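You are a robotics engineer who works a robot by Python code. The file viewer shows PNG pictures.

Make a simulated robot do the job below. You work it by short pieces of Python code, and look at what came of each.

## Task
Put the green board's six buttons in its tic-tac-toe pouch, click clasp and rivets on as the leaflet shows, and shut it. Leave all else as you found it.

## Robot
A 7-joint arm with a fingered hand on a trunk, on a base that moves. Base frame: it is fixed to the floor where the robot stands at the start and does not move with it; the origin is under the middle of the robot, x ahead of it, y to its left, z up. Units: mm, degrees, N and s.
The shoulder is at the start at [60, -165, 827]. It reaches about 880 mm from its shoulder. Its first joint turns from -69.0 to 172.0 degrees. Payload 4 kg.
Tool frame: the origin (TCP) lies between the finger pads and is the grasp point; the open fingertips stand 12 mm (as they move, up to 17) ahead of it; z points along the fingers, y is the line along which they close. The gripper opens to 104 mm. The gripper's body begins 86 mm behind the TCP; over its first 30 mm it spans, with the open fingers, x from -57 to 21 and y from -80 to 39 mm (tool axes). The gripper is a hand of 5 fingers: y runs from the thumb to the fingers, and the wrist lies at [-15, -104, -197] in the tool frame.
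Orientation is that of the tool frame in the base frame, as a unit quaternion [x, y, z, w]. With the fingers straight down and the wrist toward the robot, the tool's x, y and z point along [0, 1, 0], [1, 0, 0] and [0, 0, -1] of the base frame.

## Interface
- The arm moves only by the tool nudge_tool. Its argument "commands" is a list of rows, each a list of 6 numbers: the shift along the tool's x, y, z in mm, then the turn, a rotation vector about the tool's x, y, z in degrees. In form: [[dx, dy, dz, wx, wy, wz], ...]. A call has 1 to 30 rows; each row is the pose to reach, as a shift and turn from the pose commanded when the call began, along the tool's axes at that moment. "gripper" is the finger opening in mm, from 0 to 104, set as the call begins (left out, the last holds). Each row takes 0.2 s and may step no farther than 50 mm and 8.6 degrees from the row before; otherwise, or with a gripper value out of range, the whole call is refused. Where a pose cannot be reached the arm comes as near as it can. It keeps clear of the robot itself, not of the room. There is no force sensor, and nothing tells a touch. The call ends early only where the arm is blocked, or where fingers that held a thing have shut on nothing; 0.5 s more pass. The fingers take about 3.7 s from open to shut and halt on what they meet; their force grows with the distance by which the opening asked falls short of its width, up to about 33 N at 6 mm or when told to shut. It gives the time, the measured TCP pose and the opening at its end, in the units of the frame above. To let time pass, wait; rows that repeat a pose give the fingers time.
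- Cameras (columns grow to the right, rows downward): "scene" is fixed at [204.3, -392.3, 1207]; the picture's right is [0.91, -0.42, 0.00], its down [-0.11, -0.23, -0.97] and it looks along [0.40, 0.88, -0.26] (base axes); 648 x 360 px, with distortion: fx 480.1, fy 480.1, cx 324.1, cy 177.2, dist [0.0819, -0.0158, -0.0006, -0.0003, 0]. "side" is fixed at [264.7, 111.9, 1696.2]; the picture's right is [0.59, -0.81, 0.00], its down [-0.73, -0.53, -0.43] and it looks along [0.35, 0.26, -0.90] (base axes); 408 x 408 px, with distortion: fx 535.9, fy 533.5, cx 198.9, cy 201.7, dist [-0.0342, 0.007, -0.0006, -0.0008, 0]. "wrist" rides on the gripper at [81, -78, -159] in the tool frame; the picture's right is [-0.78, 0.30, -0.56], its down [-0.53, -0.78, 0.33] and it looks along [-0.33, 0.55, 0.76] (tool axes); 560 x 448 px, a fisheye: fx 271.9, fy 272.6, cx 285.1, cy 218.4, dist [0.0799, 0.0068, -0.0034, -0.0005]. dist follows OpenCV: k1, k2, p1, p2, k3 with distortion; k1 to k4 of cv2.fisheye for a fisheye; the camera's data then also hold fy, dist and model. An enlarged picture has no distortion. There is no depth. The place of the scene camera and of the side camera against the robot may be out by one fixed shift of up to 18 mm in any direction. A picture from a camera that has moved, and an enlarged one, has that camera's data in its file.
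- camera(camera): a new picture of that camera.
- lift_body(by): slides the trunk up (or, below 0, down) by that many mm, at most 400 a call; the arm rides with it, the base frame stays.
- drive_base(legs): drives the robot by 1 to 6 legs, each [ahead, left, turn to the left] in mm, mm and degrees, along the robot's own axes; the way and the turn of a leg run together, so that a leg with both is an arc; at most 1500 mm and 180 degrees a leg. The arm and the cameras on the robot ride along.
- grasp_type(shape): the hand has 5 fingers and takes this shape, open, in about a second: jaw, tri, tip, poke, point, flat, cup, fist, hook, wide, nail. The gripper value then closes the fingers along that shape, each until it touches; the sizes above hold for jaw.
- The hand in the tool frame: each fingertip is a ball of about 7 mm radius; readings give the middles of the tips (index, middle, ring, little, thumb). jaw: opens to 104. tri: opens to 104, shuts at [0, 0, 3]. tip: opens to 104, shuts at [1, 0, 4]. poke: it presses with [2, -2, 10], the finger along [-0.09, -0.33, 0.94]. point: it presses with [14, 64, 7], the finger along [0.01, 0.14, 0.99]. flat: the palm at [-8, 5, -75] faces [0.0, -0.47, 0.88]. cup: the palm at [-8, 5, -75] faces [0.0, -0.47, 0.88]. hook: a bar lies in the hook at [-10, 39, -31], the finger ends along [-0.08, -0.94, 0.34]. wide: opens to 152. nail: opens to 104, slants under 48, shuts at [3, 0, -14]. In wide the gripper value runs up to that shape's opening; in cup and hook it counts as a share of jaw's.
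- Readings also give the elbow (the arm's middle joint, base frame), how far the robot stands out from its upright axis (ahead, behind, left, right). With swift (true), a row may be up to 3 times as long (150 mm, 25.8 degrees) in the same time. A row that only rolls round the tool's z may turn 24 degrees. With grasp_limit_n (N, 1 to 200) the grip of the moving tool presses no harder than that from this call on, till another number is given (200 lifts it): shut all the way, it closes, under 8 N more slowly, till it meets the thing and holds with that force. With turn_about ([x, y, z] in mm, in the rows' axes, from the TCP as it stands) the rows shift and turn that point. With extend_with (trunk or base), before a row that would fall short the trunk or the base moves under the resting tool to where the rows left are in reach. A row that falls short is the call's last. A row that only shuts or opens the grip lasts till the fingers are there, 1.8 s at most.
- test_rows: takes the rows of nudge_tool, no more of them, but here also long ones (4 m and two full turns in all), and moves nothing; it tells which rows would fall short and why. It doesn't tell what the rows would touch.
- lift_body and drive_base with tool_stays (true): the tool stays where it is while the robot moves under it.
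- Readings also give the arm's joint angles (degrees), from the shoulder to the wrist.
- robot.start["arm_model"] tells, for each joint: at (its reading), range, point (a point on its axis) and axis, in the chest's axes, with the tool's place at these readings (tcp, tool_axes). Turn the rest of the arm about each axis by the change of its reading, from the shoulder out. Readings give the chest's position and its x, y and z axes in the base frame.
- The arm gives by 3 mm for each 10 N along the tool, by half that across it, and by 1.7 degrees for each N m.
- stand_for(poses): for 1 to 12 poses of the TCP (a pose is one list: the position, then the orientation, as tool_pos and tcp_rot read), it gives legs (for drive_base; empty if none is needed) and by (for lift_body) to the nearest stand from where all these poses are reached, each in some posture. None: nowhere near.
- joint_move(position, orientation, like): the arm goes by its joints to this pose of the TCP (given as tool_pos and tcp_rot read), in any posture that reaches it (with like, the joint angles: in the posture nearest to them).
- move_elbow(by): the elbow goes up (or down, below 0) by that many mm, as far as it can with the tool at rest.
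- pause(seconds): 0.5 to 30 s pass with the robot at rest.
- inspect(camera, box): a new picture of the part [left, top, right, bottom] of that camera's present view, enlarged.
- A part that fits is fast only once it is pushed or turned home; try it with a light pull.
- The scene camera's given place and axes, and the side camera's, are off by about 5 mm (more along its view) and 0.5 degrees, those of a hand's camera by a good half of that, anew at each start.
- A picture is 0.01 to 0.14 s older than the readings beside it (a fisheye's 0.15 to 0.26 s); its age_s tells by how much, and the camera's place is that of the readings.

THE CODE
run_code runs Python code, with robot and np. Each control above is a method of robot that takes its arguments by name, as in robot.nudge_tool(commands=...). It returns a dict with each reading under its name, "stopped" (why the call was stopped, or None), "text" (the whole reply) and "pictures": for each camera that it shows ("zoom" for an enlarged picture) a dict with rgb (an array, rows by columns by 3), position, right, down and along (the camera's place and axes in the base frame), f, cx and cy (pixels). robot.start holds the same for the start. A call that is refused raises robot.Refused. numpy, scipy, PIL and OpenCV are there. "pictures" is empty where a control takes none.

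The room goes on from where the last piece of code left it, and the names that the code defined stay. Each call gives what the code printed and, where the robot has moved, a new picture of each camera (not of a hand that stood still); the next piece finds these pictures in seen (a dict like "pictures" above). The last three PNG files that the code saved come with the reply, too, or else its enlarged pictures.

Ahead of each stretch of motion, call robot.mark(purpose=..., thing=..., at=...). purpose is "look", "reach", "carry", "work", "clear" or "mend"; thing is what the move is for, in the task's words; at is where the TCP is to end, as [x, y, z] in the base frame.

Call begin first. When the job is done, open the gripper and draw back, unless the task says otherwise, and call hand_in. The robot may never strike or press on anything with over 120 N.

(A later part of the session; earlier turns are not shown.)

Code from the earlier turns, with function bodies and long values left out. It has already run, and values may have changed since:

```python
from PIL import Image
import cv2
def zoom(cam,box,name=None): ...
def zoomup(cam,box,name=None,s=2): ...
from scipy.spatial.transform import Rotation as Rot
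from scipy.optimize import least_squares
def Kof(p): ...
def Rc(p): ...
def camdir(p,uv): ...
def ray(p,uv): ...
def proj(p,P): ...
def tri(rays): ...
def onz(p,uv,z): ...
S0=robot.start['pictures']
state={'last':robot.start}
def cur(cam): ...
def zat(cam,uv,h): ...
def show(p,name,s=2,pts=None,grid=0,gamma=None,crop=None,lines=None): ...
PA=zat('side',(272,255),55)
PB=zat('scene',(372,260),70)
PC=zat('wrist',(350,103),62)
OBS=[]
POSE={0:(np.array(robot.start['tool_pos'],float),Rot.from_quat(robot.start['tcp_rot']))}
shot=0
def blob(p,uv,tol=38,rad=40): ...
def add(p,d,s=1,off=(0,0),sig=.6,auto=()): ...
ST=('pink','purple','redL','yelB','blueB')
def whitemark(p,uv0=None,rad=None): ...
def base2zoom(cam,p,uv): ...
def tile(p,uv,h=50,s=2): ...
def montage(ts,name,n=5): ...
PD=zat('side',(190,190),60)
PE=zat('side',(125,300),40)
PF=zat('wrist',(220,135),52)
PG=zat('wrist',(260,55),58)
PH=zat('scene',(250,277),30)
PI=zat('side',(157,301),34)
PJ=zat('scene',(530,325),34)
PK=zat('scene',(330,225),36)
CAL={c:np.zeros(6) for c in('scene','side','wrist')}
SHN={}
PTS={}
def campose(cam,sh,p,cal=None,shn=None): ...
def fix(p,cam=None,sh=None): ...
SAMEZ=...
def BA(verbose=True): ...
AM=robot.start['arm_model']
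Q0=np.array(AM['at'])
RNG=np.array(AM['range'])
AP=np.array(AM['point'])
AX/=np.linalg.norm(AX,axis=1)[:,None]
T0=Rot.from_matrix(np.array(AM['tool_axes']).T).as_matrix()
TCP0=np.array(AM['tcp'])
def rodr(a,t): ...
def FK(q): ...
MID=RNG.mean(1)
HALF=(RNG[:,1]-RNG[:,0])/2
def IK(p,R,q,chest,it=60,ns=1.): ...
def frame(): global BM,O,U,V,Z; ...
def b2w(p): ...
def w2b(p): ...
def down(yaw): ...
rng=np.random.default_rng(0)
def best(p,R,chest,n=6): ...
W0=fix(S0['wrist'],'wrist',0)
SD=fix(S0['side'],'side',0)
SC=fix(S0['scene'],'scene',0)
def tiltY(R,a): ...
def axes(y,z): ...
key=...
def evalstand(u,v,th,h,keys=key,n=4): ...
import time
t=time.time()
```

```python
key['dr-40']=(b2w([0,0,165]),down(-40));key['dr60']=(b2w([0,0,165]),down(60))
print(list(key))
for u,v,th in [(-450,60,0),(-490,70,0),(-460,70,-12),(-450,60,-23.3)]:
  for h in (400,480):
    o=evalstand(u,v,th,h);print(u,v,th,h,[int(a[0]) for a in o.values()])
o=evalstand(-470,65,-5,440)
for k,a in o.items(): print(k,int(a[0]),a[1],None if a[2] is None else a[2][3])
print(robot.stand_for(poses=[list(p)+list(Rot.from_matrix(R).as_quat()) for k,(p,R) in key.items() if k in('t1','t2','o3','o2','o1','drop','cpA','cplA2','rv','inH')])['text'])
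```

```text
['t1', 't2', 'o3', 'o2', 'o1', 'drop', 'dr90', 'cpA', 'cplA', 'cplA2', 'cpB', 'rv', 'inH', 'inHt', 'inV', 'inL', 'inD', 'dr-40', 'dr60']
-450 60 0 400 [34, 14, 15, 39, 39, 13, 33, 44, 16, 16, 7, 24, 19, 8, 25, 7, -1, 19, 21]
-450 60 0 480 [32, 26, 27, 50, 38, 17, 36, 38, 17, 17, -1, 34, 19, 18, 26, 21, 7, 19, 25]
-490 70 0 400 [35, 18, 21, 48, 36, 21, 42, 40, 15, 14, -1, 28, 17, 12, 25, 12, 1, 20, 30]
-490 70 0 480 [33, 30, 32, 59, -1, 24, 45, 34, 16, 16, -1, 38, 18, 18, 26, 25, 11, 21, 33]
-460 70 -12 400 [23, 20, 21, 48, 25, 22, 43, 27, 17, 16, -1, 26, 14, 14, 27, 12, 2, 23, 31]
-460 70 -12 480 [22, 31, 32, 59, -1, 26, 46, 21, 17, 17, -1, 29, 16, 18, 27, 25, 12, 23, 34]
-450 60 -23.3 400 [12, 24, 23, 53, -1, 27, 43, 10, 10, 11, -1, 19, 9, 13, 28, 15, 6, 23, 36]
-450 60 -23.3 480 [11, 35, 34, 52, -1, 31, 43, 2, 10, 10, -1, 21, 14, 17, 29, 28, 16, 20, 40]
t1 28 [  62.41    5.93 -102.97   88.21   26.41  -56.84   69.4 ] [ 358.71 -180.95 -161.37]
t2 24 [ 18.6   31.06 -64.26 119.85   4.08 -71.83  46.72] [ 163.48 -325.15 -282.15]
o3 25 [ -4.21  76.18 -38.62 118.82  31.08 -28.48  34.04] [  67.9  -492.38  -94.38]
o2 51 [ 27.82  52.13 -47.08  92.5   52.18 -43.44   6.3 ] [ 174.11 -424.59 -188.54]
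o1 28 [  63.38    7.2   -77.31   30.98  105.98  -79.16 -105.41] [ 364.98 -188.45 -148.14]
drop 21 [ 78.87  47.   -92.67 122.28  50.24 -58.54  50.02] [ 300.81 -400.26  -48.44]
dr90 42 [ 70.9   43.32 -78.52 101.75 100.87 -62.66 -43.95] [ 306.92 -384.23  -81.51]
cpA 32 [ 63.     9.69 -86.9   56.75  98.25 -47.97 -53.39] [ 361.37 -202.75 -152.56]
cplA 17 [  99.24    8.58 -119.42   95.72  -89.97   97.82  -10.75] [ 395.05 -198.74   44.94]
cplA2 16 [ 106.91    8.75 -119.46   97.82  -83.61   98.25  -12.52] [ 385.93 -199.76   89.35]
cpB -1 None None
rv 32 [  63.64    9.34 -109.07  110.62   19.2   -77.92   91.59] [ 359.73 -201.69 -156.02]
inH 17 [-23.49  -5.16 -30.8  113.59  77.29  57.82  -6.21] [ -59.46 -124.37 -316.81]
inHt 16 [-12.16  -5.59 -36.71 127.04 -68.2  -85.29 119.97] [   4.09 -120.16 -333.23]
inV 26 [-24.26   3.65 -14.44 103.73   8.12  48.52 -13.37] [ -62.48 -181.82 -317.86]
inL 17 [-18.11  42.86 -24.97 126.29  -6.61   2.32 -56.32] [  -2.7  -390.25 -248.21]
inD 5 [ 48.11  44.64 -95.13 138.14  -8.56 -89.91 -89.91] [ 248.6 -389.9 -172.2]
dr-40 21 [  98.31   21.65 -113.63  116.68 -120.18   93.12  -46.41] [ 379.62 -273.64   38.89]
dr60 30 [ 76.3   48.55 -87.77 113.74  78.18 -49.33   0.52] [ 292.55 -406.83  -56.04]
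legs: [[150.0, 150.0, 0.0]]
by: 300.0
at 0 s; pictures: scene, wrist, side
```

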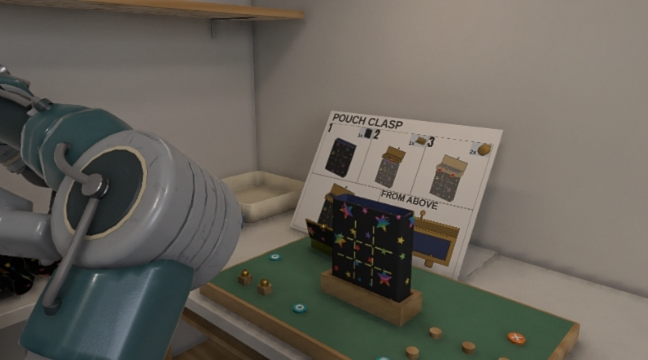

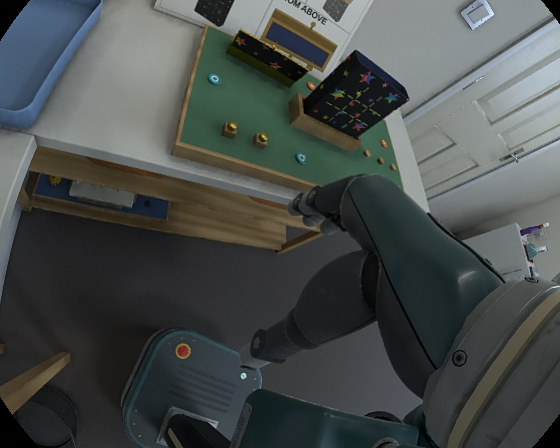

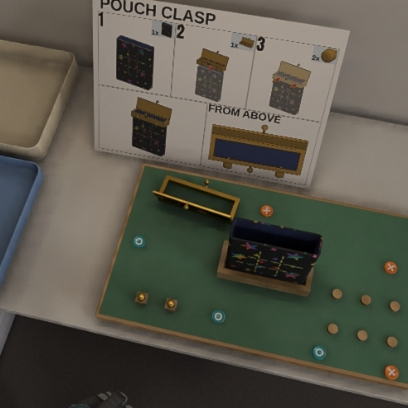

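```python
from scipy.spatial.transform import Slerp
LOG=[]
def upd(r,quiet=False):
    global shot,TP,TR
    state['last']=r;TP=np.array(r['tool_pos'],float);TR=Rot.from_quat(r['tcp_rot']);shot+=1;POSE[shot]=(TP,TR);LOG.append((shot,{k:v for k,v in r.items() if k not in('pictures','text')}))
    if not quiet: print('shot',shot,'t',r['clock'],'stop',r['stopped'],'B',w2b(TP),'grip',r['grip_width'],'q',np.round(r['joint angles']))
    return r
tgt=b2w([-480,65,0]);print(tgt)
robot.mark(purpose='reach',thing='buttons',at=[float(a) for a in (tgt[0]+73,tgt[1]+304,1361)])
r=upd(robot.lift_body(by=400))
th=np.radians(23.3);d=tgt[:2]
# a leg with way and turn is an arc
A=np.array([[np.sin(th),-(1-np.cos(th))],[1-np.cos(th),np.sin(th)]])/th
leg=np.linalg.solve(A,d);print(leg)
r=upd(robot.drive_base(legs=[[float(leg[0]),float(leg[1]),23.3]]));print(r['text'])
r=upd(robot.grasp_type(shape='nail'));print(r['text'])
```

```text
[ 91.68  67.43 824.3 ]
shot 1 t 5.2 stop None B [-318.62  195.42  536.  ] grip 103.5 q [ 146.  -18.  -61.   83.  107. -114.  110.]
[104.12  47.86]
shot 2 t 7.3 stop None B [-292.27  317.35  537.4 ] grip 103.5 q [ 147.  -18.  -61.   83.  107. -114.  110.]
clock: 7.3
tool_pos: [164.1, 373.5, 1361.7]
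tcp_rot: [0.55, 0.835, -0.001, 0.0]
grip_width: 103.5
shape: jaw
fingertips: [[5.7, 58.3, 2.7], [-11.3, 59.0, 3.3], [-28.7, 58.7, 0.2], [-43.5, 57.5, -17.7], [0.2, -58.9, 2.6]]
joint angles: [146.6, -17.9, -60.6, 83.1, 107.4, -114.0, 109.5]
elbow: [317.0, 115.9, 1497.5]
trunk travel left (down, up): [-722.0, 188.0]
robot x, y, heading: [93.5, 64.6, 23.4]
stands out: [310.0, 240.0, 284.0, 240.0]
chest position: [93.0, 69.4, 1227.1]
chest axes: [[0.9186, 0.3952, -0.0013], [-0.3952, 0.9186, -0.0004], [0.0011, 0.0009, 1.0]]
shot 3 t 8.2 stop None B [-292.67  317.2   537.6 ] grip 98.0 q [ 147.  -18.  -61.   83.  107. -114.  110.]
clock: 8.2
tool_pos: [163.8, 373.2, 1361.9]
tcp_rot: [0.55, 0.835, -0.001, 0.0]
grip_width: 98.0
shape: nail
fingertips: [[-0.5, 57.6, 2.3], [-9.3, -2.5, -45.0], [-25.0, -6.4, -50.2], [-36.8, -9.1, -56.1], [0.2, -58.9, 2.6]]
joint angles: [146.6, -17.9, -60.6, 83.1, 107.4, -114.0, 109.6]
elbow: [317.0, 115.9, 1497.5]
trunk travel left (down, up): [-722.0, 188.0]
robot x, y, heading: [93.8, 64.8, 23.4]
stands out: [309.0, 240.0, 284.0, 240.0]
chest position: [93.0, 69.3, 1227.1]
chest axes: [[0.9185, 0.3954, -0.001], [-0.3954, 0.9185, -0.0003], [0.0008, 0.0007, 1.0]]
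at 9 s; pictures: scene, wrist, side
```

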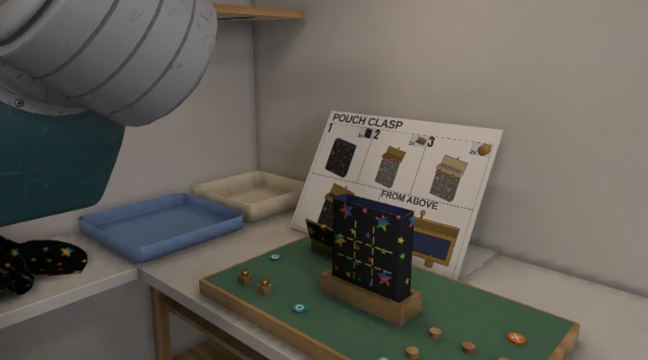

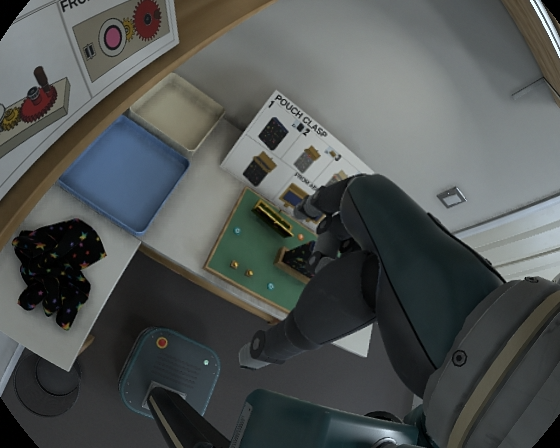

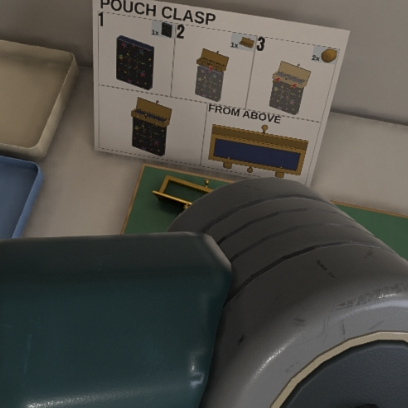

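```python
def asR(R): return R if isinstance(R,Rot) else Rot.from_matrix(R)
def plan(wps,p0,R0,vmax=42,wmax=8,rnd=40,ease=True):
    P=[np.array(p0,float)]+[np.array(w[0],float) for w in wps];Rs=[R0]
    for w in wps: Rs.append(asR(w[1]) if w[1] is not None else None)
    pts=[P[0]];idx=[0]
    for i in range(1,len(P)):
        if i<len(P)-1:
            a,b,c=P[i-1],P[i],P[i+1];la,lc=np.linalg.norm(a-b),np.linalg.norm(c-b);rr=wps[i-1][2] if len(wps[i-1])>2 else rnd
            s=b+(a-b)/la*min(rr,la/2);e=b+(c-b)/lc*min(rr,lc/2)
            pts+=list(np.linspace(pts[-1],s,41)[1:]);t=np.linspace(0,1,41)[1:,None];pts+=list((1-t)**2*s+2*t*(1-t)*b+t*t*e);idx.append(len(pts)-21)
        else: pts+=list(np.linspace(pts[-1],P[i],41)[1:]);idx.append(len(pts)-1)
    pts=np.array(pts);L=np.r_[0,np.cumsum(np.linalg.norm(np.diff(pts,axis=0),axis=1)+1e-4)]
    k=[i for i in range(len(P)) if Rs[i] is not None];sl=Slerp([L[idx[i]] for i in k],Rot.concatenate([Rs[i] for i in k]));RR=sl(L)
    da=np.degrees((RR[1:]*RR[:-1].inv()).magnitude());C=np.r_[0,np.cumsum(np.maximum(np.diff(L)/vmax,da/wmax))]
    n=1
    while True:
        w=np.ones(n)
        if ease:
            for j,v in enumerate((.35,.7)):
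                if j<n: w[j]=min(w[j],v);w[-1-j]=min(w[-1-j],v)
        if w.sum()>=C[-1]: break
        n+=1
    l=np.clip(np.interp(np.cumsum(w)/w.sum()*C[-1],C,L),0,L[-1])
    return [(np.array([np.interp(a,L,pts[:,j]) for j in range(3)]),sl(a)) for a in l]
def torows(seq,p0,R0): return [[float(a) for a in np.r_[R0.inv().apply(p-p0),np.degrees((R0.inv()*R).as_rotvec())]] for p,R in seq]
def run(seq,test=True,**kw):
    p0,R0=TP,TR
    for i in range(0,len(seq),30):
        part=seq[i:i+30];rows=torows(part,p0,R0)
        r=upd(robot.nudge_tool(commands=rows,**kw));p0,R0=part[-1]
        e=TP-p0;a=np.degrees((TR*R0.inv()).as_rotvec());print('   rows',len(rows),'err',e@BM,a@BM)
        if r['stopped'] or np.linalg.norm(e)>12: print(r['text']);raise RuntimeError('short')
    return r
def go(wps,vmax=42,wmax=8,rnd=40,ease=True,**kw): return run(plan(wps,TP,TR,vmax,wmax,rnd,ease),**kw)
def tst(wps,**k):
    seq=plan(wps,TP,TR,**k);n=len(seq)
    if n>30: seq=[seq[int(i)] for i in np.linspace(0,n-1,30)]
    print(n,robot.test_rows(commands=torows(seq,TP,TR))['text'])
def mark(pu,th,p): robot.mark(purpose=pu,thing=th,at=[round(float(a),1) for a in p])
b=w2b(PTS['t1'])
w=[(b2w([-30,222,170]),down(-10),120),(b2w([b[0],b[1],45]),down(-10))]
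tst(w)
```

```text
16 every row is in reach
fingertips at the last pose, as now bent (base frame): [[529.0, 416.0, 867.0], [470.0, 393.0, 916.0], [470.0, 377.0, 924.0], [473.0, 366.0, 930.0], [414.0, 389.0, 867.0]]
at 11 s; pictures: scene, wrist, side
```

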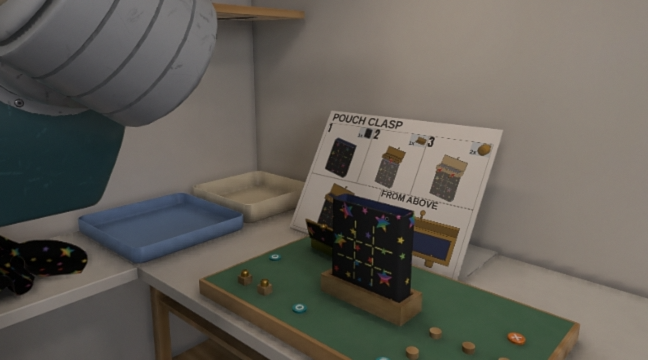

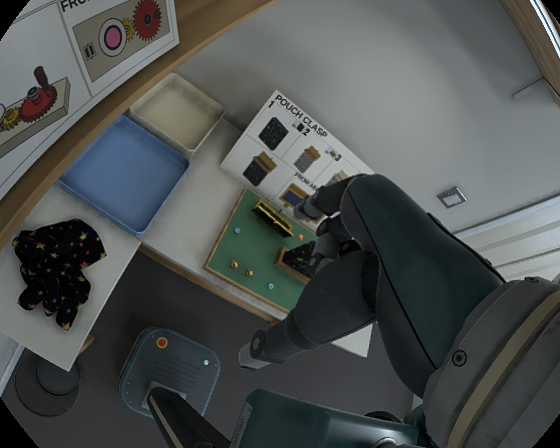

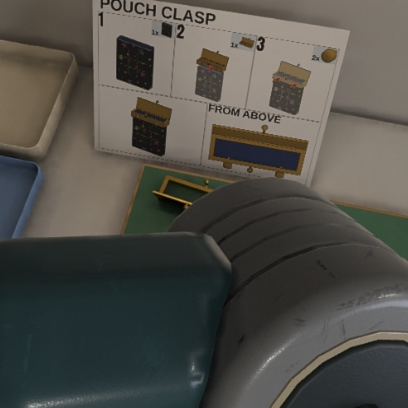

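```python
REF={}
nL=-np.cos(np.radians(25))*U+np.sin(np.radians(25))*Z
for p in (PA,PB,PC,PD,PE,PF,PG,PH,PI,PJ,PK): p['shot']=0
def basecam(cam):
    if cam!='wrist': return fix(S0[cam],cam,0)
    if state.get('wshot')!=shot: state['w']=cur('wrist');state['wshot']=shot
    return fix(state['w'],'wrist',shot)
def zP(cam,P,h=None):
    c=basecam(cam);u=proj(c,P)[0];H,W=S0[cam]['rgb'].shape[:2]
    if not(3<u[0]<W-3 and 3<u[1]<H-3) or (P-c['position'])@c['along']/np.linalg.norm(P-c['position'])<.45: return None
    p=zat(cam,u,h or {'side':34,'scene':30,'wrist':46}[cam]);p['shot']=shot;return p
def ortho(p,P,n,half,res,e1=None):
    e1=-V if e1 is None else e1;e2=np.cross(e1,n);k=int(round(half/res));g=np.arange(-k,k+1)*res
    Q=P+g[None,:,None]*e1+g[:,None,None]*e2;c=(Q-p['position'])@Rc(p)
    mx=(c[...,0]/c[...,2]*p['f']+p['cx']).astype(np.float32);my=(c[...,1]/c[...,2]*p['f']+p['cy']).astype(np.float32)
    return cv2.remap(p['rgb'],mx,my,cv2.INTER_CUBIC),e1,e2
def onplane(p,uv,P,n):
    o,d=ray(p,uv);return o+d*((P-o)@n)/(d@n)
def setref(name,p,n,half):
    os=[o for o in OBS if o[0]==name and o[3]['f']==p['f'] and o[3]['cx']==p['cx']]
    REF[name]=(p,os[0][4],n,half)
def match(name,p,search=8):
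    rp,ruv,n,half=REF[name];res=half/45;rp=fix(rp);q=fix(p)
    T,e1,e2=ortho(rp,onplane(rp,ruv,PTS[name],n),n,half,res);I,_,_=ortho(q,PTS[name],n,half+search,res)
    M=cv2.matchTemplate(cv2.GaussianBlur(I,(0,0),1),cv2.GaussianBlur(T,(0,0),1),cv2.TM_CCOEFF_NORMED);y,x=np.unravel_index(M.argmax(),M.shape)
    if not(0<x<M.shape[1]-1 and 0<y<M.shape[0]-1): return None,0,None
    sx=.5*(M[y,x-1]-M[y,x+1])/(M[y,x-1]-2*M[y,x]+M[y,x+1]);sy=.5*(M[y-1,x]-M[y+1,x])/(M[y-1,x]-2*M[y,x]+M[y+1,x]);c=(M.shape[0]-1)/2
    d=((x+sx-c)*e1+(y+sy-c)*e2)*res
    return proj(q,PTS[name]+d)[0],M.max(),d@BM
def survey(cam='wrist',names=None,search=8,thr=.88,quiet=False):
    out=[]
    for n in names or list(REF):
        p=zP(cam,PTS[n])
        if p is None: continue
        uv,sc,d=match(n,p,search)
        if sc>thr: add(p,{n:uv},sig=.8);out.append((n,round(float(sc),2),d.round(1).tolist()))
    if not quiet: print(cam,out)
    return out
for n in ST+('holeL','holeR'): setref(n,PC,-U,7)
setref('gFL',PE,Z,5);setref('gBL',PD,Z,5);setref('gBR',PJ,Z,5)
for n in('LpinkS','LredS','Lc1'): setref(n,PD,nL,9)
for i,u in enumerate([(339,121),(396,125),(484,150),(340,158),(393,155),(452,168),(432,203),(423,214),(450,236)]):
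    n='L%d'%i;PTS[n]=onplane(SC,u,PTS['Lc1'],nL);p=zP('scene',PTS[n]);add(p,{n:proj(fix(p),PTS[n])[0]});setref(n,p,nL,14)
survey('side',['L%d'%i for i in range(9)],15)
BA(False)
print({n:w2b(PTS[n]).round(1).tolist() for n in PTS if n[0]=='L'})
survey('wrist')
BA()
```

```text
side [('L0', 0.97, [4.5, 8.2, 9.7]), ('L1', 0.94, [5.5, 9.8, 11.9]), ('L2', 0.93, [6.0, 10.8, 12.8]), ('L5', 0.96, [4.5, 7.7, 9.7]), ('L6', 0.95, [2.9, 4.6, 6.2]), ('L7', 0.97, [2.1, 3.3, 4.5]), ('L8', 0.91, [1.8, 2.9, 3.9])]
{'Lc1': [190.2, 146.0, 2.1], 'LpinkS': [187.3, 256.5, 1.1], 'LredS': [195.4, 290.2, 16.8], 'Lyel2': [193.9, 279.1, 13.9], 'LyelS': [187.9, 242.7, 1.1], 'L0': [311.2, 337.8, 219.2], 'L1': [317.8, 180.9, 226.1], 'L2': [307.8, -24.2, 201.6], 'L3': [259.0, 289.1, 145.1], 'L4': [271.4, 154.3, 170.8], 'L5': [283.4, 25.0, 162.6], 'L6': [245.6, 42.1, 96.1], 'L7': [232.3, 52.8, 74.1], 'L8': [219.9, -13.0, 50.1]}
wrist [('redL', 0.97, [-0.0, -0.6, -1.3]), ('yelB', 0.96, [-0.0, -0.3, -1.2]), ('blueB', 0.97, [0.0, -0.4, -1.2]), ('gFL', 0.98, [-1.1, 0.5, 0.0]), ('gBL', 0.99, [-0.8, 1.0, 0.0]), ('LpinkS', 0.99, [-0.3, 0.8, -0.5]), ('LredS', 0.99, [-0.3, 0.8, -0.6]), ('Lc1', 0.99, [-0.3, 0.6, -0.6]), ('L0', 0.97, [-0.1, 1.5, -0.2]), ('L1', 0.94, [-0.1, 0.8, -0.2])]
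rms 0.6102042664973866 [(3.1, 'cA', 'wrist', 0), (2.0, 'b1FRt', 'scene', -1), (1.7, 'cDt', 'scene', -1), (1.5, 'cA', 'side', -1), (1.5, 'FRt', 'scene', -1)]
{'scene': array([-5.72, -1.45,  7.22, -0.37, -0.3 , -0.17]), 'side': array([-4.25,  5.4 ,  7.62,  0.08,  0.42,  0.08]), 'wrist': array([-1.48,  0.12,  0.56, -0.16,  0.24, -0.14])}
sd wrist [1.83 1.78 2.15 0.08 0.08 0.19] sd holeL [2.25 2.43 2.3 ] [520.31 229.64 977.99]
at 37 s; pictures: 088_zoom.png, 089_zoom.png, 090_zoom.png
```

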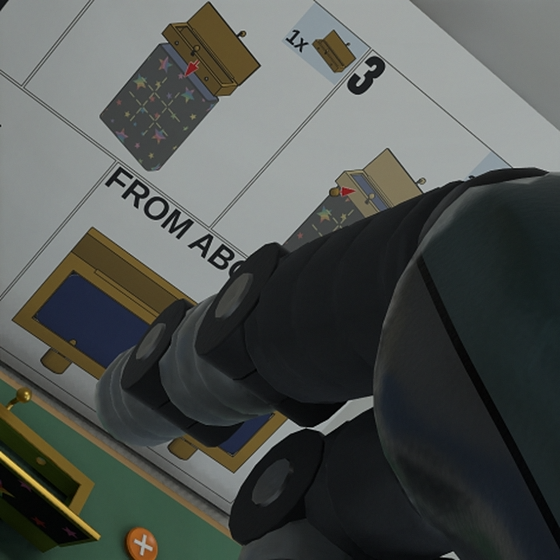

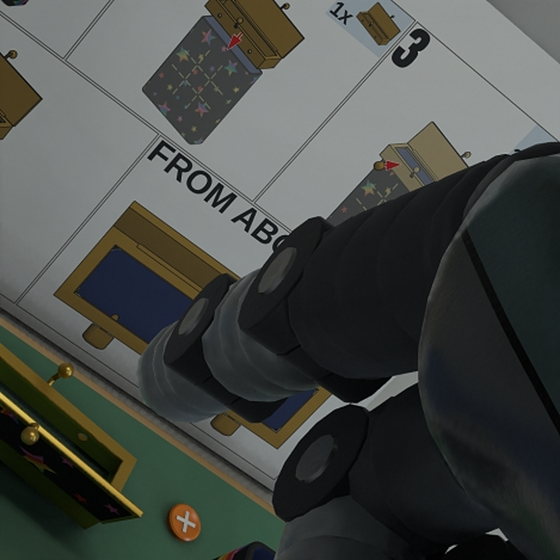

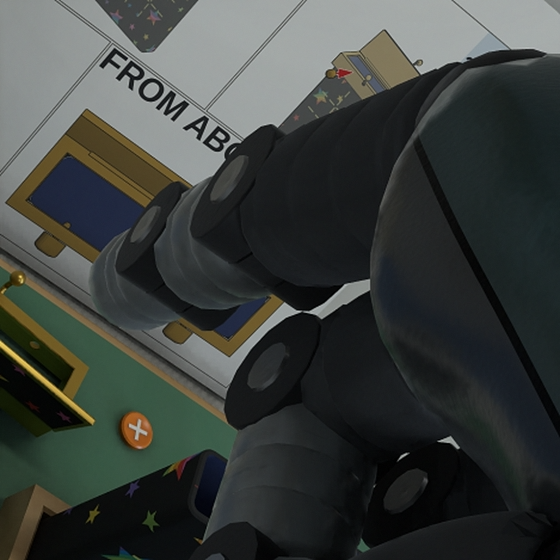

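```python
frame();b=w2b(PTS['t1'])
w=[(b2w([-30,222,170]),down(-10),120),(b2w([b[0],b[1],40]),down(-10))]
mark('reach','button',w[-1][0]);r=go(w,gripper=34);print(r['fingertips'])
survey('wrist');BA()
```

```text
shot 4 t 41.9 stop None B [  3.23 223.66  39.9 ] grip 33.3 q [  81.   -1. -109.   94.   44.  -86.  115.]
   rows 16 err [ 0.21  1.17 -0.1 ] [0.3  0.16 0.06]
[[1.7, 24.3, -13.2], [-9.3, -3.5, -46.5], [-24.9, -7.1, -54.5], [-36.5, -7.9, -61.0], [1.7, -24.7, -14.8]]
wrist [('gBL', 0.98, [0.8, -1.4, 0.0]), ('LpinkS', 0.99, [0.4, -1.4, 0.9]), ('LredS', 0.99, [0.4, -1.1, 0.8]), ('Lc1', 0.98, [0.3, -1.9, 0.7]), ('L2', 0.91, [0.8, -2.9, 1.7]), ('L5', 0.95, [0.6, -2.5, 1.3]), ('L6', 0.94, [0.5, -2.8, 1.1]), ('L7', 0.96, [0.4, -2.0, 0.9])]
rms 0.6098555190904227 [(3.1, 'cA', 'wrist', 0), (2.0, 'b1FRt', 'scene', -1), (1.7, 'cDt', 'scene', -1), (1.6, 'cA', 'side', -1), (1.5, 'FRt', 'side', -1)]
{'scene': array([-7.66, -0.38,  7.19, -0.35, -0.33, -0.31]), 'side': array([-5.43,  4.95,  6.73,  0.11,  0.38, -0.06]), 'wrist': array([-1.73,  0.29,  0.56, -0.16,  0.25, -0.02])}
sd wrist [1.6  1.69 2.15 0.07 0.07 0.12] sd holeL [1.91 1.9  2.24] [519.34 228.64 978.9 ]
at 42 s; pictures: scene, wrist, side, 108_zoom.png, 109_zoom.png, 110_zoom.png
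```

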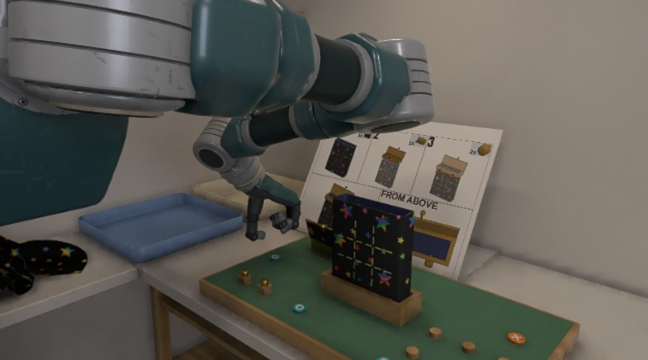

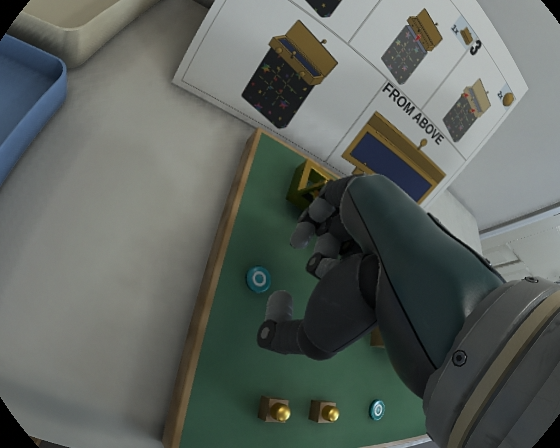

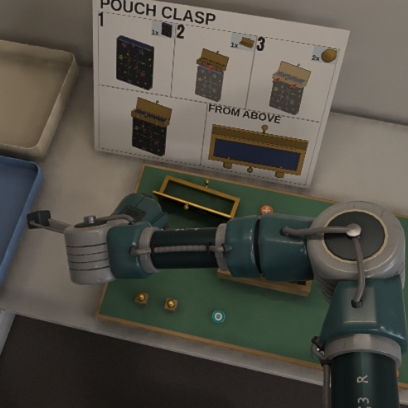

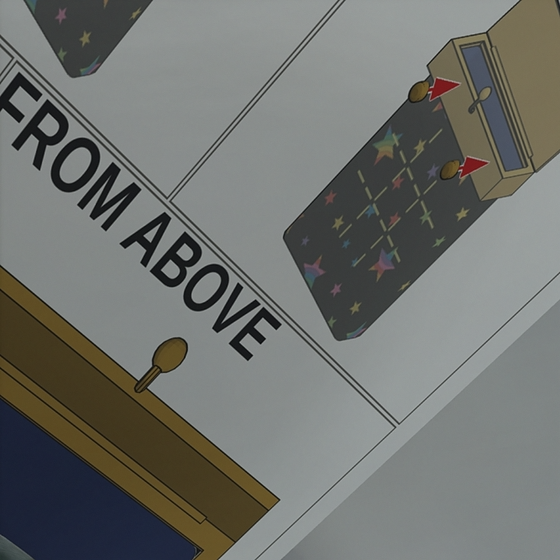

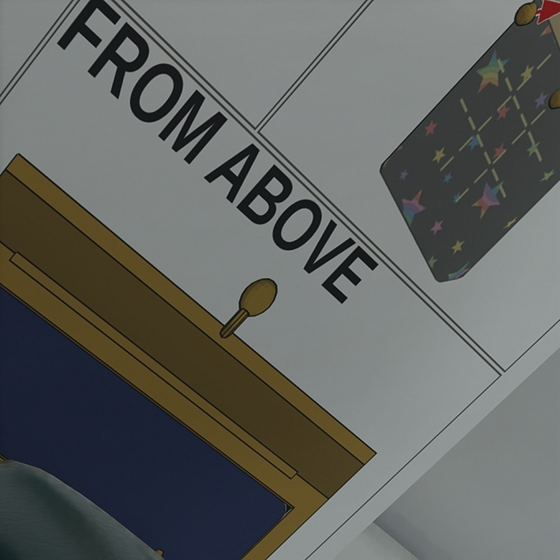

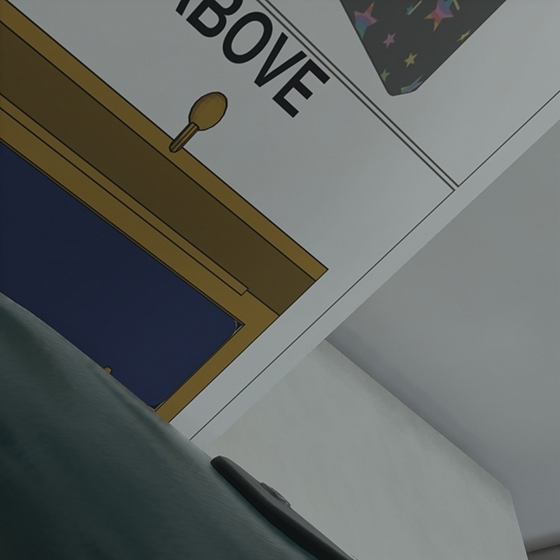

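```python
def tool(sh=None):
    sh=shot if sh is None else sh;n=SHN.get(sh,np.zeros(6));return POSE[sh][0]+n[:3],Rot.from_rotvec(np.radians(n[3:]))*POSE[sh][1]
def t2w(p): a,R=tool();return a+R.apply(p)
def w2t(p): a,R=tool();return R.inv().apply(np.array(p)-a)
def tips(): return t2w(np.array(state['last']['fingertips']))
def circ(P,n,r):
    n=np.array(n,float)/np.linalg.norm(n);a=np.cross(n,[.3,.5,.81]);a/=np.linalg.norm(a);b=np.cross(n,a);t=np.linspace(0,2*np.pi,40)[:,None];return P+r*(a*np.cos(t)+b*np.sin(t))
def ball(q,P,r): return proj(q,circ(P,P-q['position'],r))
def tiny(): Image.new('RGB',(8,8)).save('t.png')
def btn(n,cam='wrist'):
    p=zP(cam,PTS[n]);q=fix(p);u0=proj(q,PTS[n])[0];rad=np.linalg.norm(proj(q,circ(PTS[n],Z,10))-u0,axis=1).max();v=whitemark(p,u0,rad)
    d=(onz(q,v,PTS[n][2])-PTS[n])@BM;print(n,cam,d)
    if np.linalg.norm(d)<3: add(p,{n:v},sig=.8)
btn('t1');btn('t2');BA()
p=zP('scene',TP);q=fix(p);show(p,'a.png',2,lines=[ball(q,t,7) for t in tips()],gamma=.7)
p=zP('wrist',t2w([0,0,-5]),62);q=fix(p);show(p,'b.png',1.6,lines=[ball(q,t,7) for t in tips()]+[proj(q,circ(PTS['t1']-[0,0,1.5],Z,11.2))],gamma=.7);
```

```text
t1 wrist [-0.55 -0.04  0.  ]
t2 wrist [-0.87 -0.53  0.  ]
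rms 0.6203659224507455 [(3.2, 'cA', 'wrist', 0), (2.1, 'b1FRt', 'scene', -1), (1.8, 'cDt', 'scene', -1), (1.6, 'cA', 'side', -1), (1.5, 'FRt', 'side', -1)]
{'scene': array([-7.36,  0.58,  7.65, -0.35, -0.32, -0.28]), 'side': array([-5.7 ,  5.41,  6.4 ,  0.09,  0.37, -0.03]), 'wrist': array([-1.82,  0.25,  0.54, -0.18,  0.23, -0.05])}
sd wrist [1.6  1.65 2.15 0.06 0.06 0.11] sd holeL [1.86 1.87 2.2 ] [518.74 228.91 979.51]
at 42 s; pictures: a.png, b.png
```

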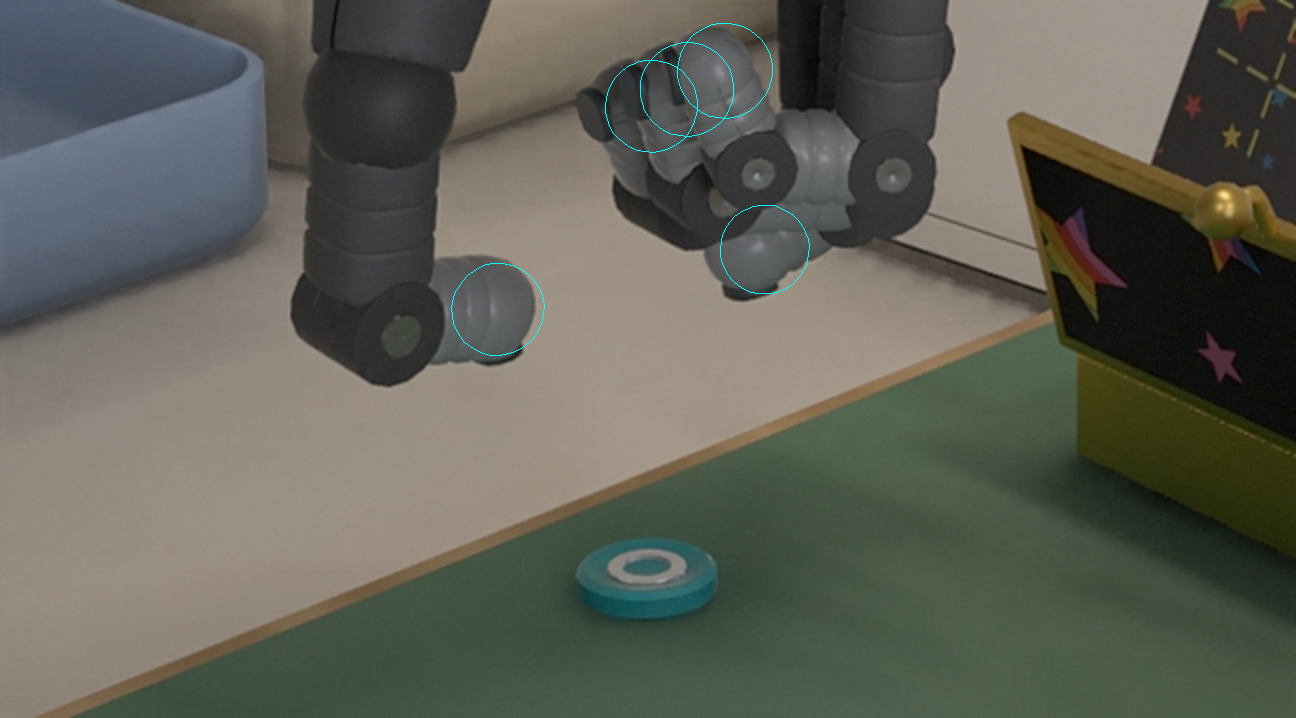

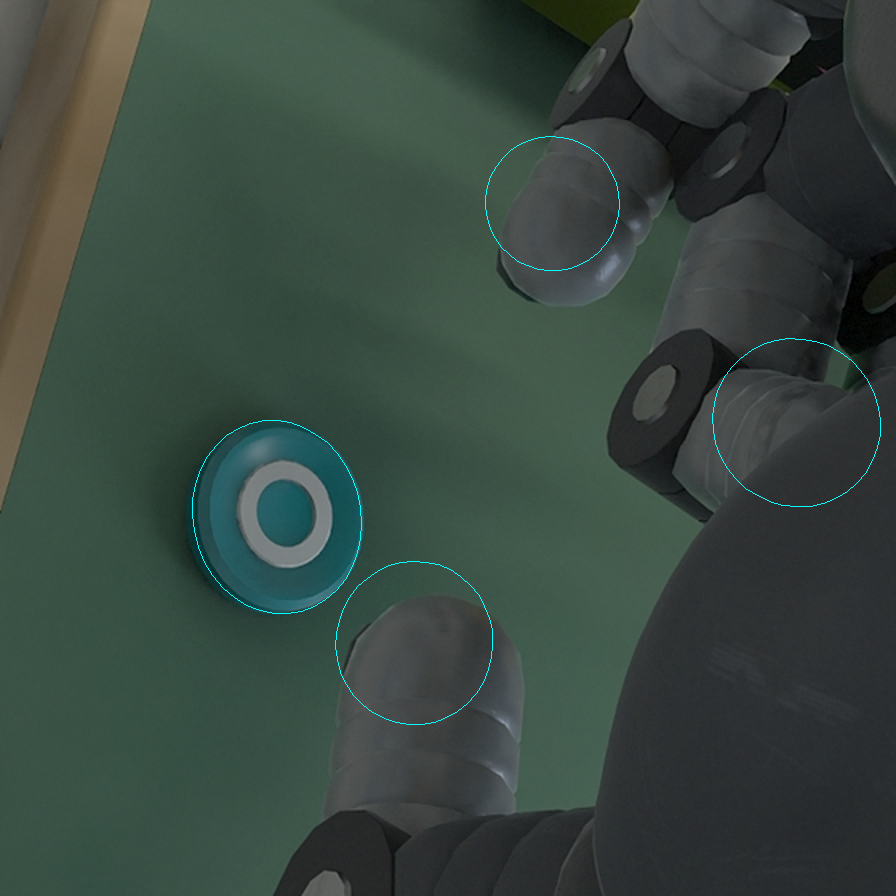

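```python
import inspect as _i
from scipy.ndimage import map_coordinates
TPRI={}
def fitball(p,uv0,rpx,a0,a1,win=7):
    g=cv2.GaussianBlur(p['rgb'].astype(np.float32),(0,0),.9);E=[]
    for a in np.radians(np.linspace(a0,a1,40)):
        rr=np.arange(rpx-win,rpx+win,.25);xy=np.array(uv0)+rr[:,None]*[np.cos(a),np.sin(a)]
        v=np.array([map_coordinates(g[...,c],[xy[:,1],xy[:,0]],order=1) for c in range(3)]);E.append(xy[np.linalg.norm(np.gradient(v,axis=1),axis=0).argmax()])
    E=np.array(E);D=camdir(p,E)
    s=least_squares(lambda x:(np.arccos(D@camdir(p,x[:2])[0])-x[2])*p['f'],[uv0[0],uv0[1],rpx/p['f']],loss='cauchy',f_scale=.5)
    return s.x[:2],s.x[2],E
def BA(verbose=True):
    from scipy.sparse import lil_matrix
    names=sorted({o[0] for o in OBS});shots=sorted({o[2] for o in OBS if o[1]=='wrist' or o[0].startswith('T:')})
    for o in OBS:
        if '_R' not in o[3]: o[3]['_R']=Rc(o[3])
    for n in names:
        if n in TPRI and n not in PTS: PTS[n]=np.array(TPRI[n][0],float)
        if n not in PTS:
            os=[o for o in OBS if o[0]==n];rs=[ray(fix(o[3],o[1],o[2]),o[4]) for o in os]
            if len({(o[1],o[2] if o[1]=='wrist' else 0) for o in os})>1: PTS[n]=tri(rs)[0]
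            else: PTS[n]=rs[0][0]+rs[0][1]*(835-rs[0][0][2])/rs[0][1][2]
    cams=['scene','side','wrist'];ns=len(shots)
    x0=np.r_[np.concatenate([CAL[c] for c in cams]),np.concatenate([SHN.get(s,np.zeros(6)) for s in shots]),np.concatenate([PTS[n] for n in names])]
    ni={n:i for i,n in enumerate(names)};G={}
    for i,o in enumerate(OBS): G.setdefault((o[1],o[2] if (o[1]=='wrist' or o[0].startswith('T:')) else -1,o[0].startswith('T:')),[]).append(i)
    GD={k:(np.array([ni[OBS[i][0]] for i in v]),np.array([camdir(OBS[i][3],OBS[i][4])[0] for i in v]),np.array([OBS[i][3]['f']/OBS[i][5] for i in v])) for k,v in G.items()}
    P0=np.array([TPRI[n][0] if n in TPRI else PTS[n] for n in names]);PS=np.array([TPRI[n][1] if n in TPRI else 300 for n in names])[:,None]
    NS=np.array([[2,2,1,.1,.1,.3] if s==0 else [.4]*3+[.08]*3 for s in shots]);cache={}
    def f(x,det=False):
        C=x[:18].reshape(3,6);N=x[18:18+6*ns].reshape(-1,6);P=x[18+6*ns:].reshape(-1,3);r=[];D=[]
        for (cam,sh,T),(idx,d,w) in GD.items():
            o=OBS[G[cam,sh,T][0]];n=N[shots.index(sh)] if sh>=0 else None;cc=C[cams.index(cam)];Q=P[idx]
            kk=(cam,sh,T,cc.tobytes(),None if n is None else n.tobytes(),Q.tobytes())
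            if kk not in cache:
                pos,R=campose(cam,sh,o[3],cc,n)
                if T: Q=POSE[sh][0]+n[:3]+(Rot.from_rotvec(np.radians(n[3:]))*POSE[sh][1]).apply(Q)
                c=(Q-pos)@R;cache[kk]=(c[:,:2]/c[:,2:]-d[:,:2]/d[:,2:])*w[:,None]
            e=cache[kk];r.append(e.ravel())
            if det: D+=[(float(np.linalg.norm(a)),OBS[i][0],cam,sh) for a,i in zip(e,G[cam,sh,T])]
        if det: return D
        r+=[C[0,:3]/11,C[1,:3]/11,C[0,3:]/.4,C[1,3:]/.4,C[2,:3]/2.2,C[2,3:]/.25,(N/NS).ravel(),((P-P0)/PS).ravel()]
        for g in SAMEZ:
            z=np.array([P[ni[n],2] for n in g if n in ni]);r.append((z-z.mean())/.12)
        return np.concatenate(r)
    s=least_squares(f,x0,loss='soft_l1',f_scale=2,x_scale='jac',max_nfev=15,ftol=1e-5);x=s.x
    for i,c in enumerate(cams): CAL[c]=x[6*i:6*i+6]
    for i,k in enumerate(shots): SHN[k]=x[18+6*i:24+6*i]
    for n in names: PTS[n]=x[18+6*ns+3*ni[n]:][:3]
    D=sorted(f(x,True))[::-1];frame()
    if verbose:
        cov=np.linalg.pinv(s.jac.T@s.jac);sd=np.sqrt(np.diag(cov))
        print('rms %.2f'%np.sqrt(np.mean([d[0]**2 for d in D])),[(round(d[0],1),)+d[1:] for d in D[:3]]);print('wrist',CAL['wrist'],'sd',sd[12:15],'O',O,'shn',SHN.get(shot))
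def addtip(p,i,uv,sig=2):
    n='T:%d_%d'%(i,p['shot']);TPRI[n]=(np.array(dict(LOG)[p['shot']]['fingertips'][i]),.3);add(p,{n:uv},sig=sig)
pw=p;ps=zP('scene',TP);EE=[]
for pp,i,uv,rp,a0,a1 in[(pw,4,(272,425),53,-135,0),(pw,0,(355,149),42,20,200),(ps,4,(243,154),25,-90,40),(ps,0,(376,124),24,130,200)]:
    c,ar,E=fitball(pp,uv,rp,a0,a1,5);print(c,ar*np.linalg.norm(tips()[i]-fix(pp)['position']));EE.append((c,E))
addtip(pw,4,EE[0][0]);addtip(pw,0,EE[1][0]);addtip(ps,4,EE[2][0])
BA()
q=fix(ps);im1=show(ps,None,2,lines=[ball(q,t,7.4) for t in tips()],gamma=.7,crop=[120,0,480,360])
q=fix(pw);im2=show(pw,None,720/560,lines=[ball(q,t,7.4) for t in tips()],gamma=.7);montage([im1,im2],'a.png')
print(w2b(tips()),w2b(PTS['t1']))
```

```text
[271.08 429.69] 7.984532889502451
[353.28 149.7 ] 7.030063524520663
[241.76 153.01] 7.737185411715461
[373.95 122.79] 7.126519883799309
rms 0.61 [(3.2, 'cA', 'wrist', 0), (2.0, 'b1FRt', 'scene', -1), (1.8, 'cDt', 'scene', -1)]
wrist [ 0.47  3.82  2.16 -0.17  0.2  -0.03] sd [0.46 0.47 0.63] O [554.5  202.14 827.54] shn [-0.03  0.08 -0.2  -0.01  0.02  0.05]
[[ 25.11 219.96  52.27]
 [ -4.05 213.68  85.64]
 [-10.22 198.88  93.58]
 [-12.96 187.55 100.03]
 [-23.17 228.29  54.08]] [  2.97 221.92   4.51]
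at 42 s; pictures: a.png
```

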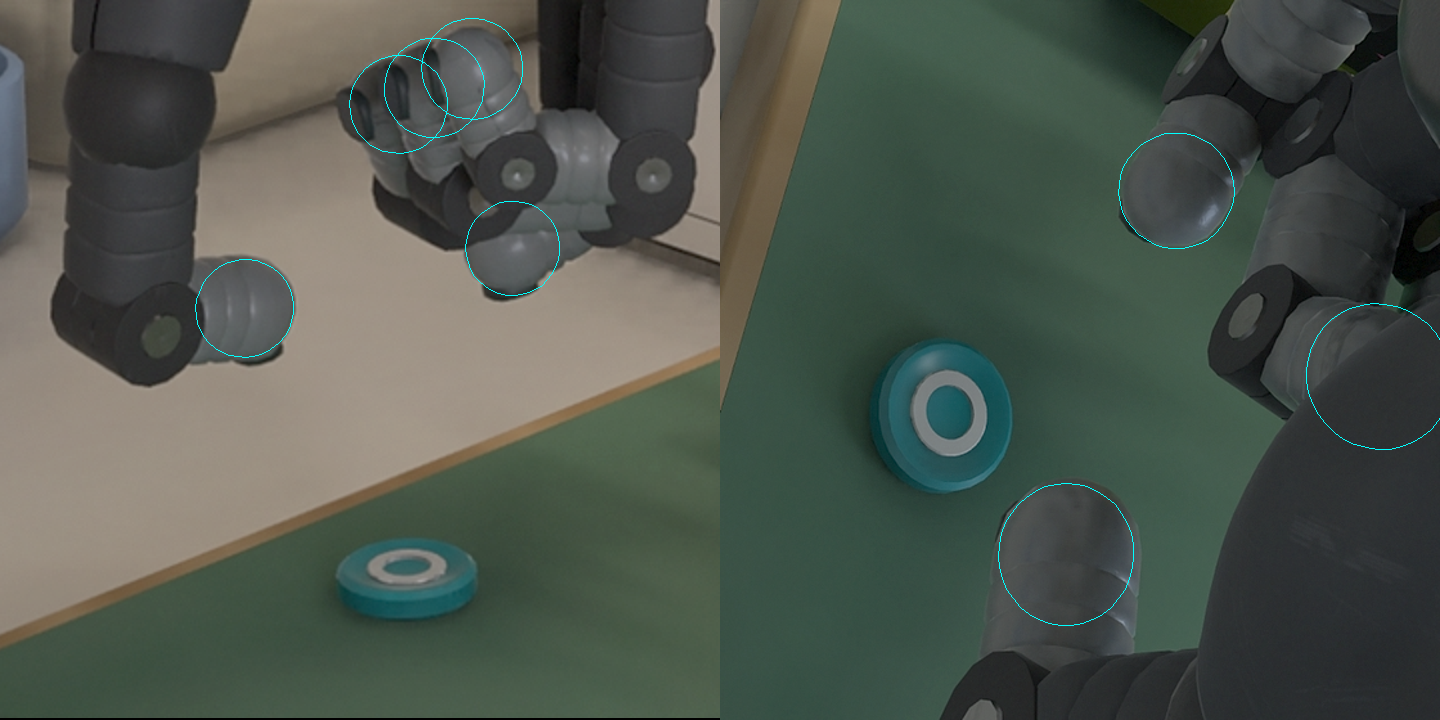

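```python
def dsp(u,s=2): return (np.array(u,float)+.5)/s-.5
q=fix(ps);X=TR.apply([1,0,0])
for u,x in[((955,50),3),((935,175),-45),((388,385),-5),((700,250),-12)]:
    P=onplane(q,dsp(u),t2w([x,0,0]),X);print(w2t(P),w2b(P))
print('lid corner',w2b(tri([ray(fix(PK),dsp((406,299))),ray(fix(PG),dsp((421,355))),ray(fix(PD),dsp((195,528),2.5))])[0]))
# pouch rim
g1=tri([ray(fix(PK),dsp((941,156))),ray(fix(PA),dsp((450,408),2.5))]);print(w2b(g1[0]),g1[1])
g2=tri([ray(fix(PK),dsp((1168,134))),ray(fix(PA),dsp((602,250),2.5))]);print(w2b(g2[0]),g2[1])
zr=g2[0][2]
for u in[(146,279),(132,277),(947,420),(964,424),(600,259),(604,240),(452,403),(448,417)]: print(u,w2b(onz(fix(PA),dsp(u,2.5),zr)))
tiny()
```

```text
[  2.94  64.36 -37.55] [ 64.87 214.25  76.46]
[-45.03  26.22 -39.31] [ 19.14 173.46  78.16]
[ -4.97 -45.69  -9.74] [-45.   225.32  49.07]
[-12.01   5.48 -21.63] [  4.25 209.61  60.72]
lid corner [ 74.4  211.43  63.04]
[-15.33  12.61 159.3 ] [0.3, 0.3]
[ 16.2   -6.24 159.39] [0.1, 0.1]
(146, 279) [ -4.41  62.53 159.39]
(132, 277) [ -4.56  64.74 159.39]
(947, 420) [ -0.02 -62.83 159.39]
(964, 424) [ -0.09 -65.48 159.39]
(600, 259) [ 14.73  -6.28 159.39]
(604, 240) [ 18.07  -6.38 159.39]
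(452, 403) [-14.23  12.22 159.39]
(448, 417) [-16.65  12.43 159.39]
at 42 s; pictures: t.png
```

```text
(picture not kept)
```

```python
def bpose(n,yaw,z):
    R=down(yaw);b=w2b(PTS[n]);return b2w([b[0],b[1],z])-R@[1.9,-.2,0],R
def hold(n=1,**kw): return upd(robot.nudge_tool(commands=[[0.]*6]*n,**kw))
def rel(ds,**kw): return upd(robot.nudge_tool(commands=[[float(a) for a in np.r_[TR.inv().apply(BM@np.array(d,float)),0,0,0]] for d in ds],**kw))
def pinch(n,yaw,z=-7.5):
    p,R=bpose(n,yaw,z);mark('reach','button',p)
    seq=plan([bpose(n,yaw,3)],TP,TR,vmax=20)+[(bpose(n,yaw,-3)[0],asR(R)),(p,asR(R))]
    r=run(seq);print(r['fingertips'][0],r['fingertips'][4])
    r=hold(1,gripper=0,grasp_limit_n=5);print(r['fingertips'][0],r['fingertips'][4])
pinch('t1',0)
p=zP('scene',PTS['t1']);a=show(p,None,1.5,gamma=.7,crop=[144,0,504,360]);p=zP('wrist',PTS['t1']);b=show(p,None,540/560,gamma=.7);montage([a,b],'a.png')
```

```text
shot 5 t 44.1 stop None B [  2.31 218.28  -6.54] grip 35.0 q [  78.   -0. -115.   92.   38.  -76.  110.]
   rows 6 err [-0.86 -1.74  0.96] [-0.22 -0.28  0.09]
[1.7, 24.3, -13.2] [1.7, -24.7, -14.8]
shot 6 t 45.8 stop None B [  2.27 217.42  -6.94] grip 18.2 q [  79.   -0. -115.   92.   38.  -76.  110.]
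[3.2, 14.7, -14.1] [3.6, -17.1, -14.7]
at 46 s; pictures: scene, wrist, side, a.png
```

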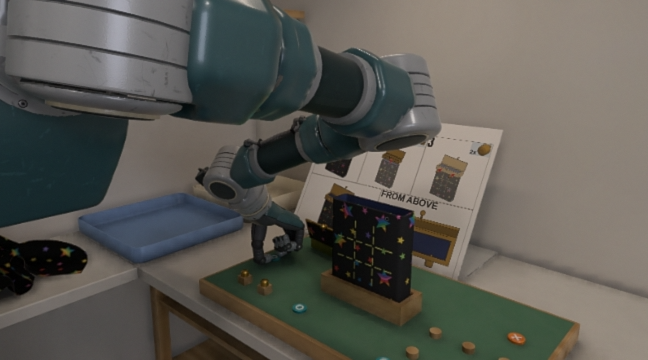

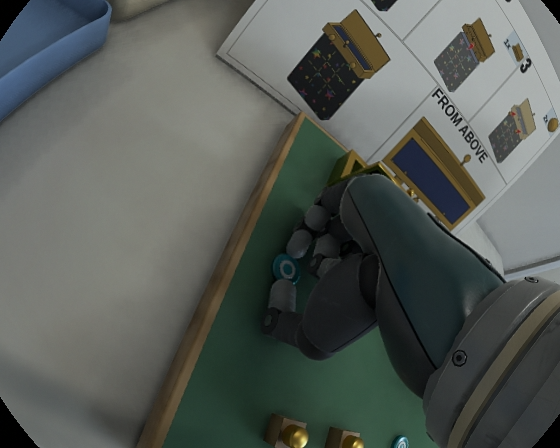

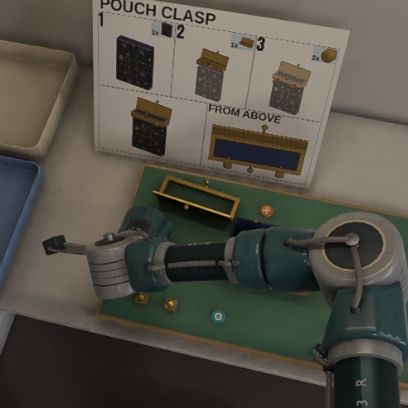

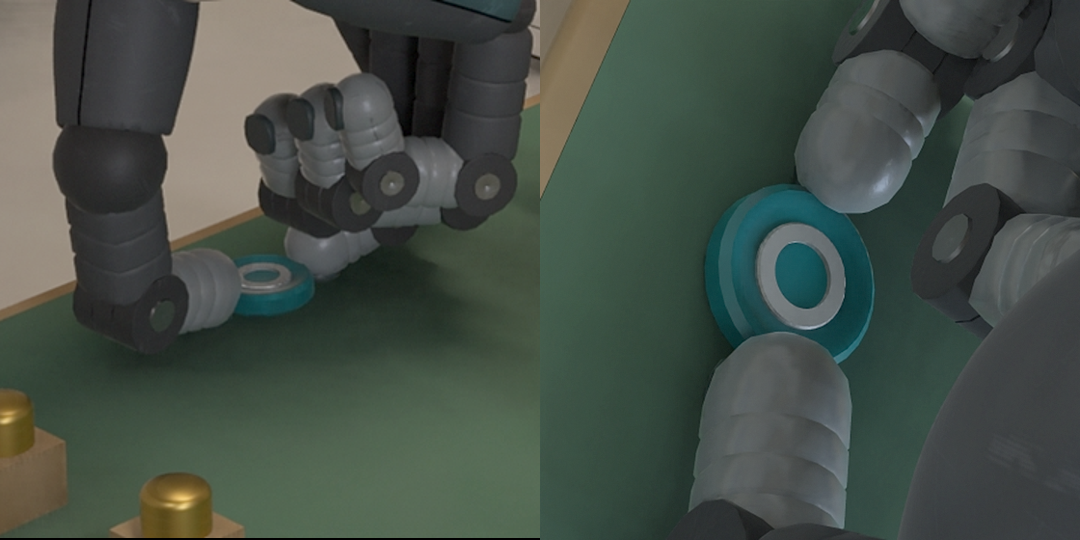

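```python
mark('carry','button',b2w([0,0,158]))
r=rel([[0,0,8],[0,0,16],[0,0,24],[0,0,32]]);print(r['fingertips'][0],r['fingertips'][4])
def look2(P,cams=('scene','wrist'),name='a.png',size=540,g=.7,ov=None,h=None):
    ims=[];ps={}
    for c in cams:
        p=zP(c,P,None if h is None else h.get(c))
        if p is None: continue
        ps[c]=p;H,W=p['rgb'].shape[:2];L=ov(fix(p)) if ov else None
        ims.append(show(p,None,size/H,gamma=g,crop=[(W-H)/2,0,(W+H)/2,H],lines=L))
    montage(ims,name);return ps
look2(t2w([3,0,-10]));
```

```text
shot 7 t 47.0 stop None B [  2.43 219.32  24.66] grip 16.5 q [  81.    1. -112.   95.   41.  -78.  109.]
[3.2, 14.7, -14.1] [3.6, -17.1, -14.7]
at 47 s; pictures: scene, wrist, side, a.png
```

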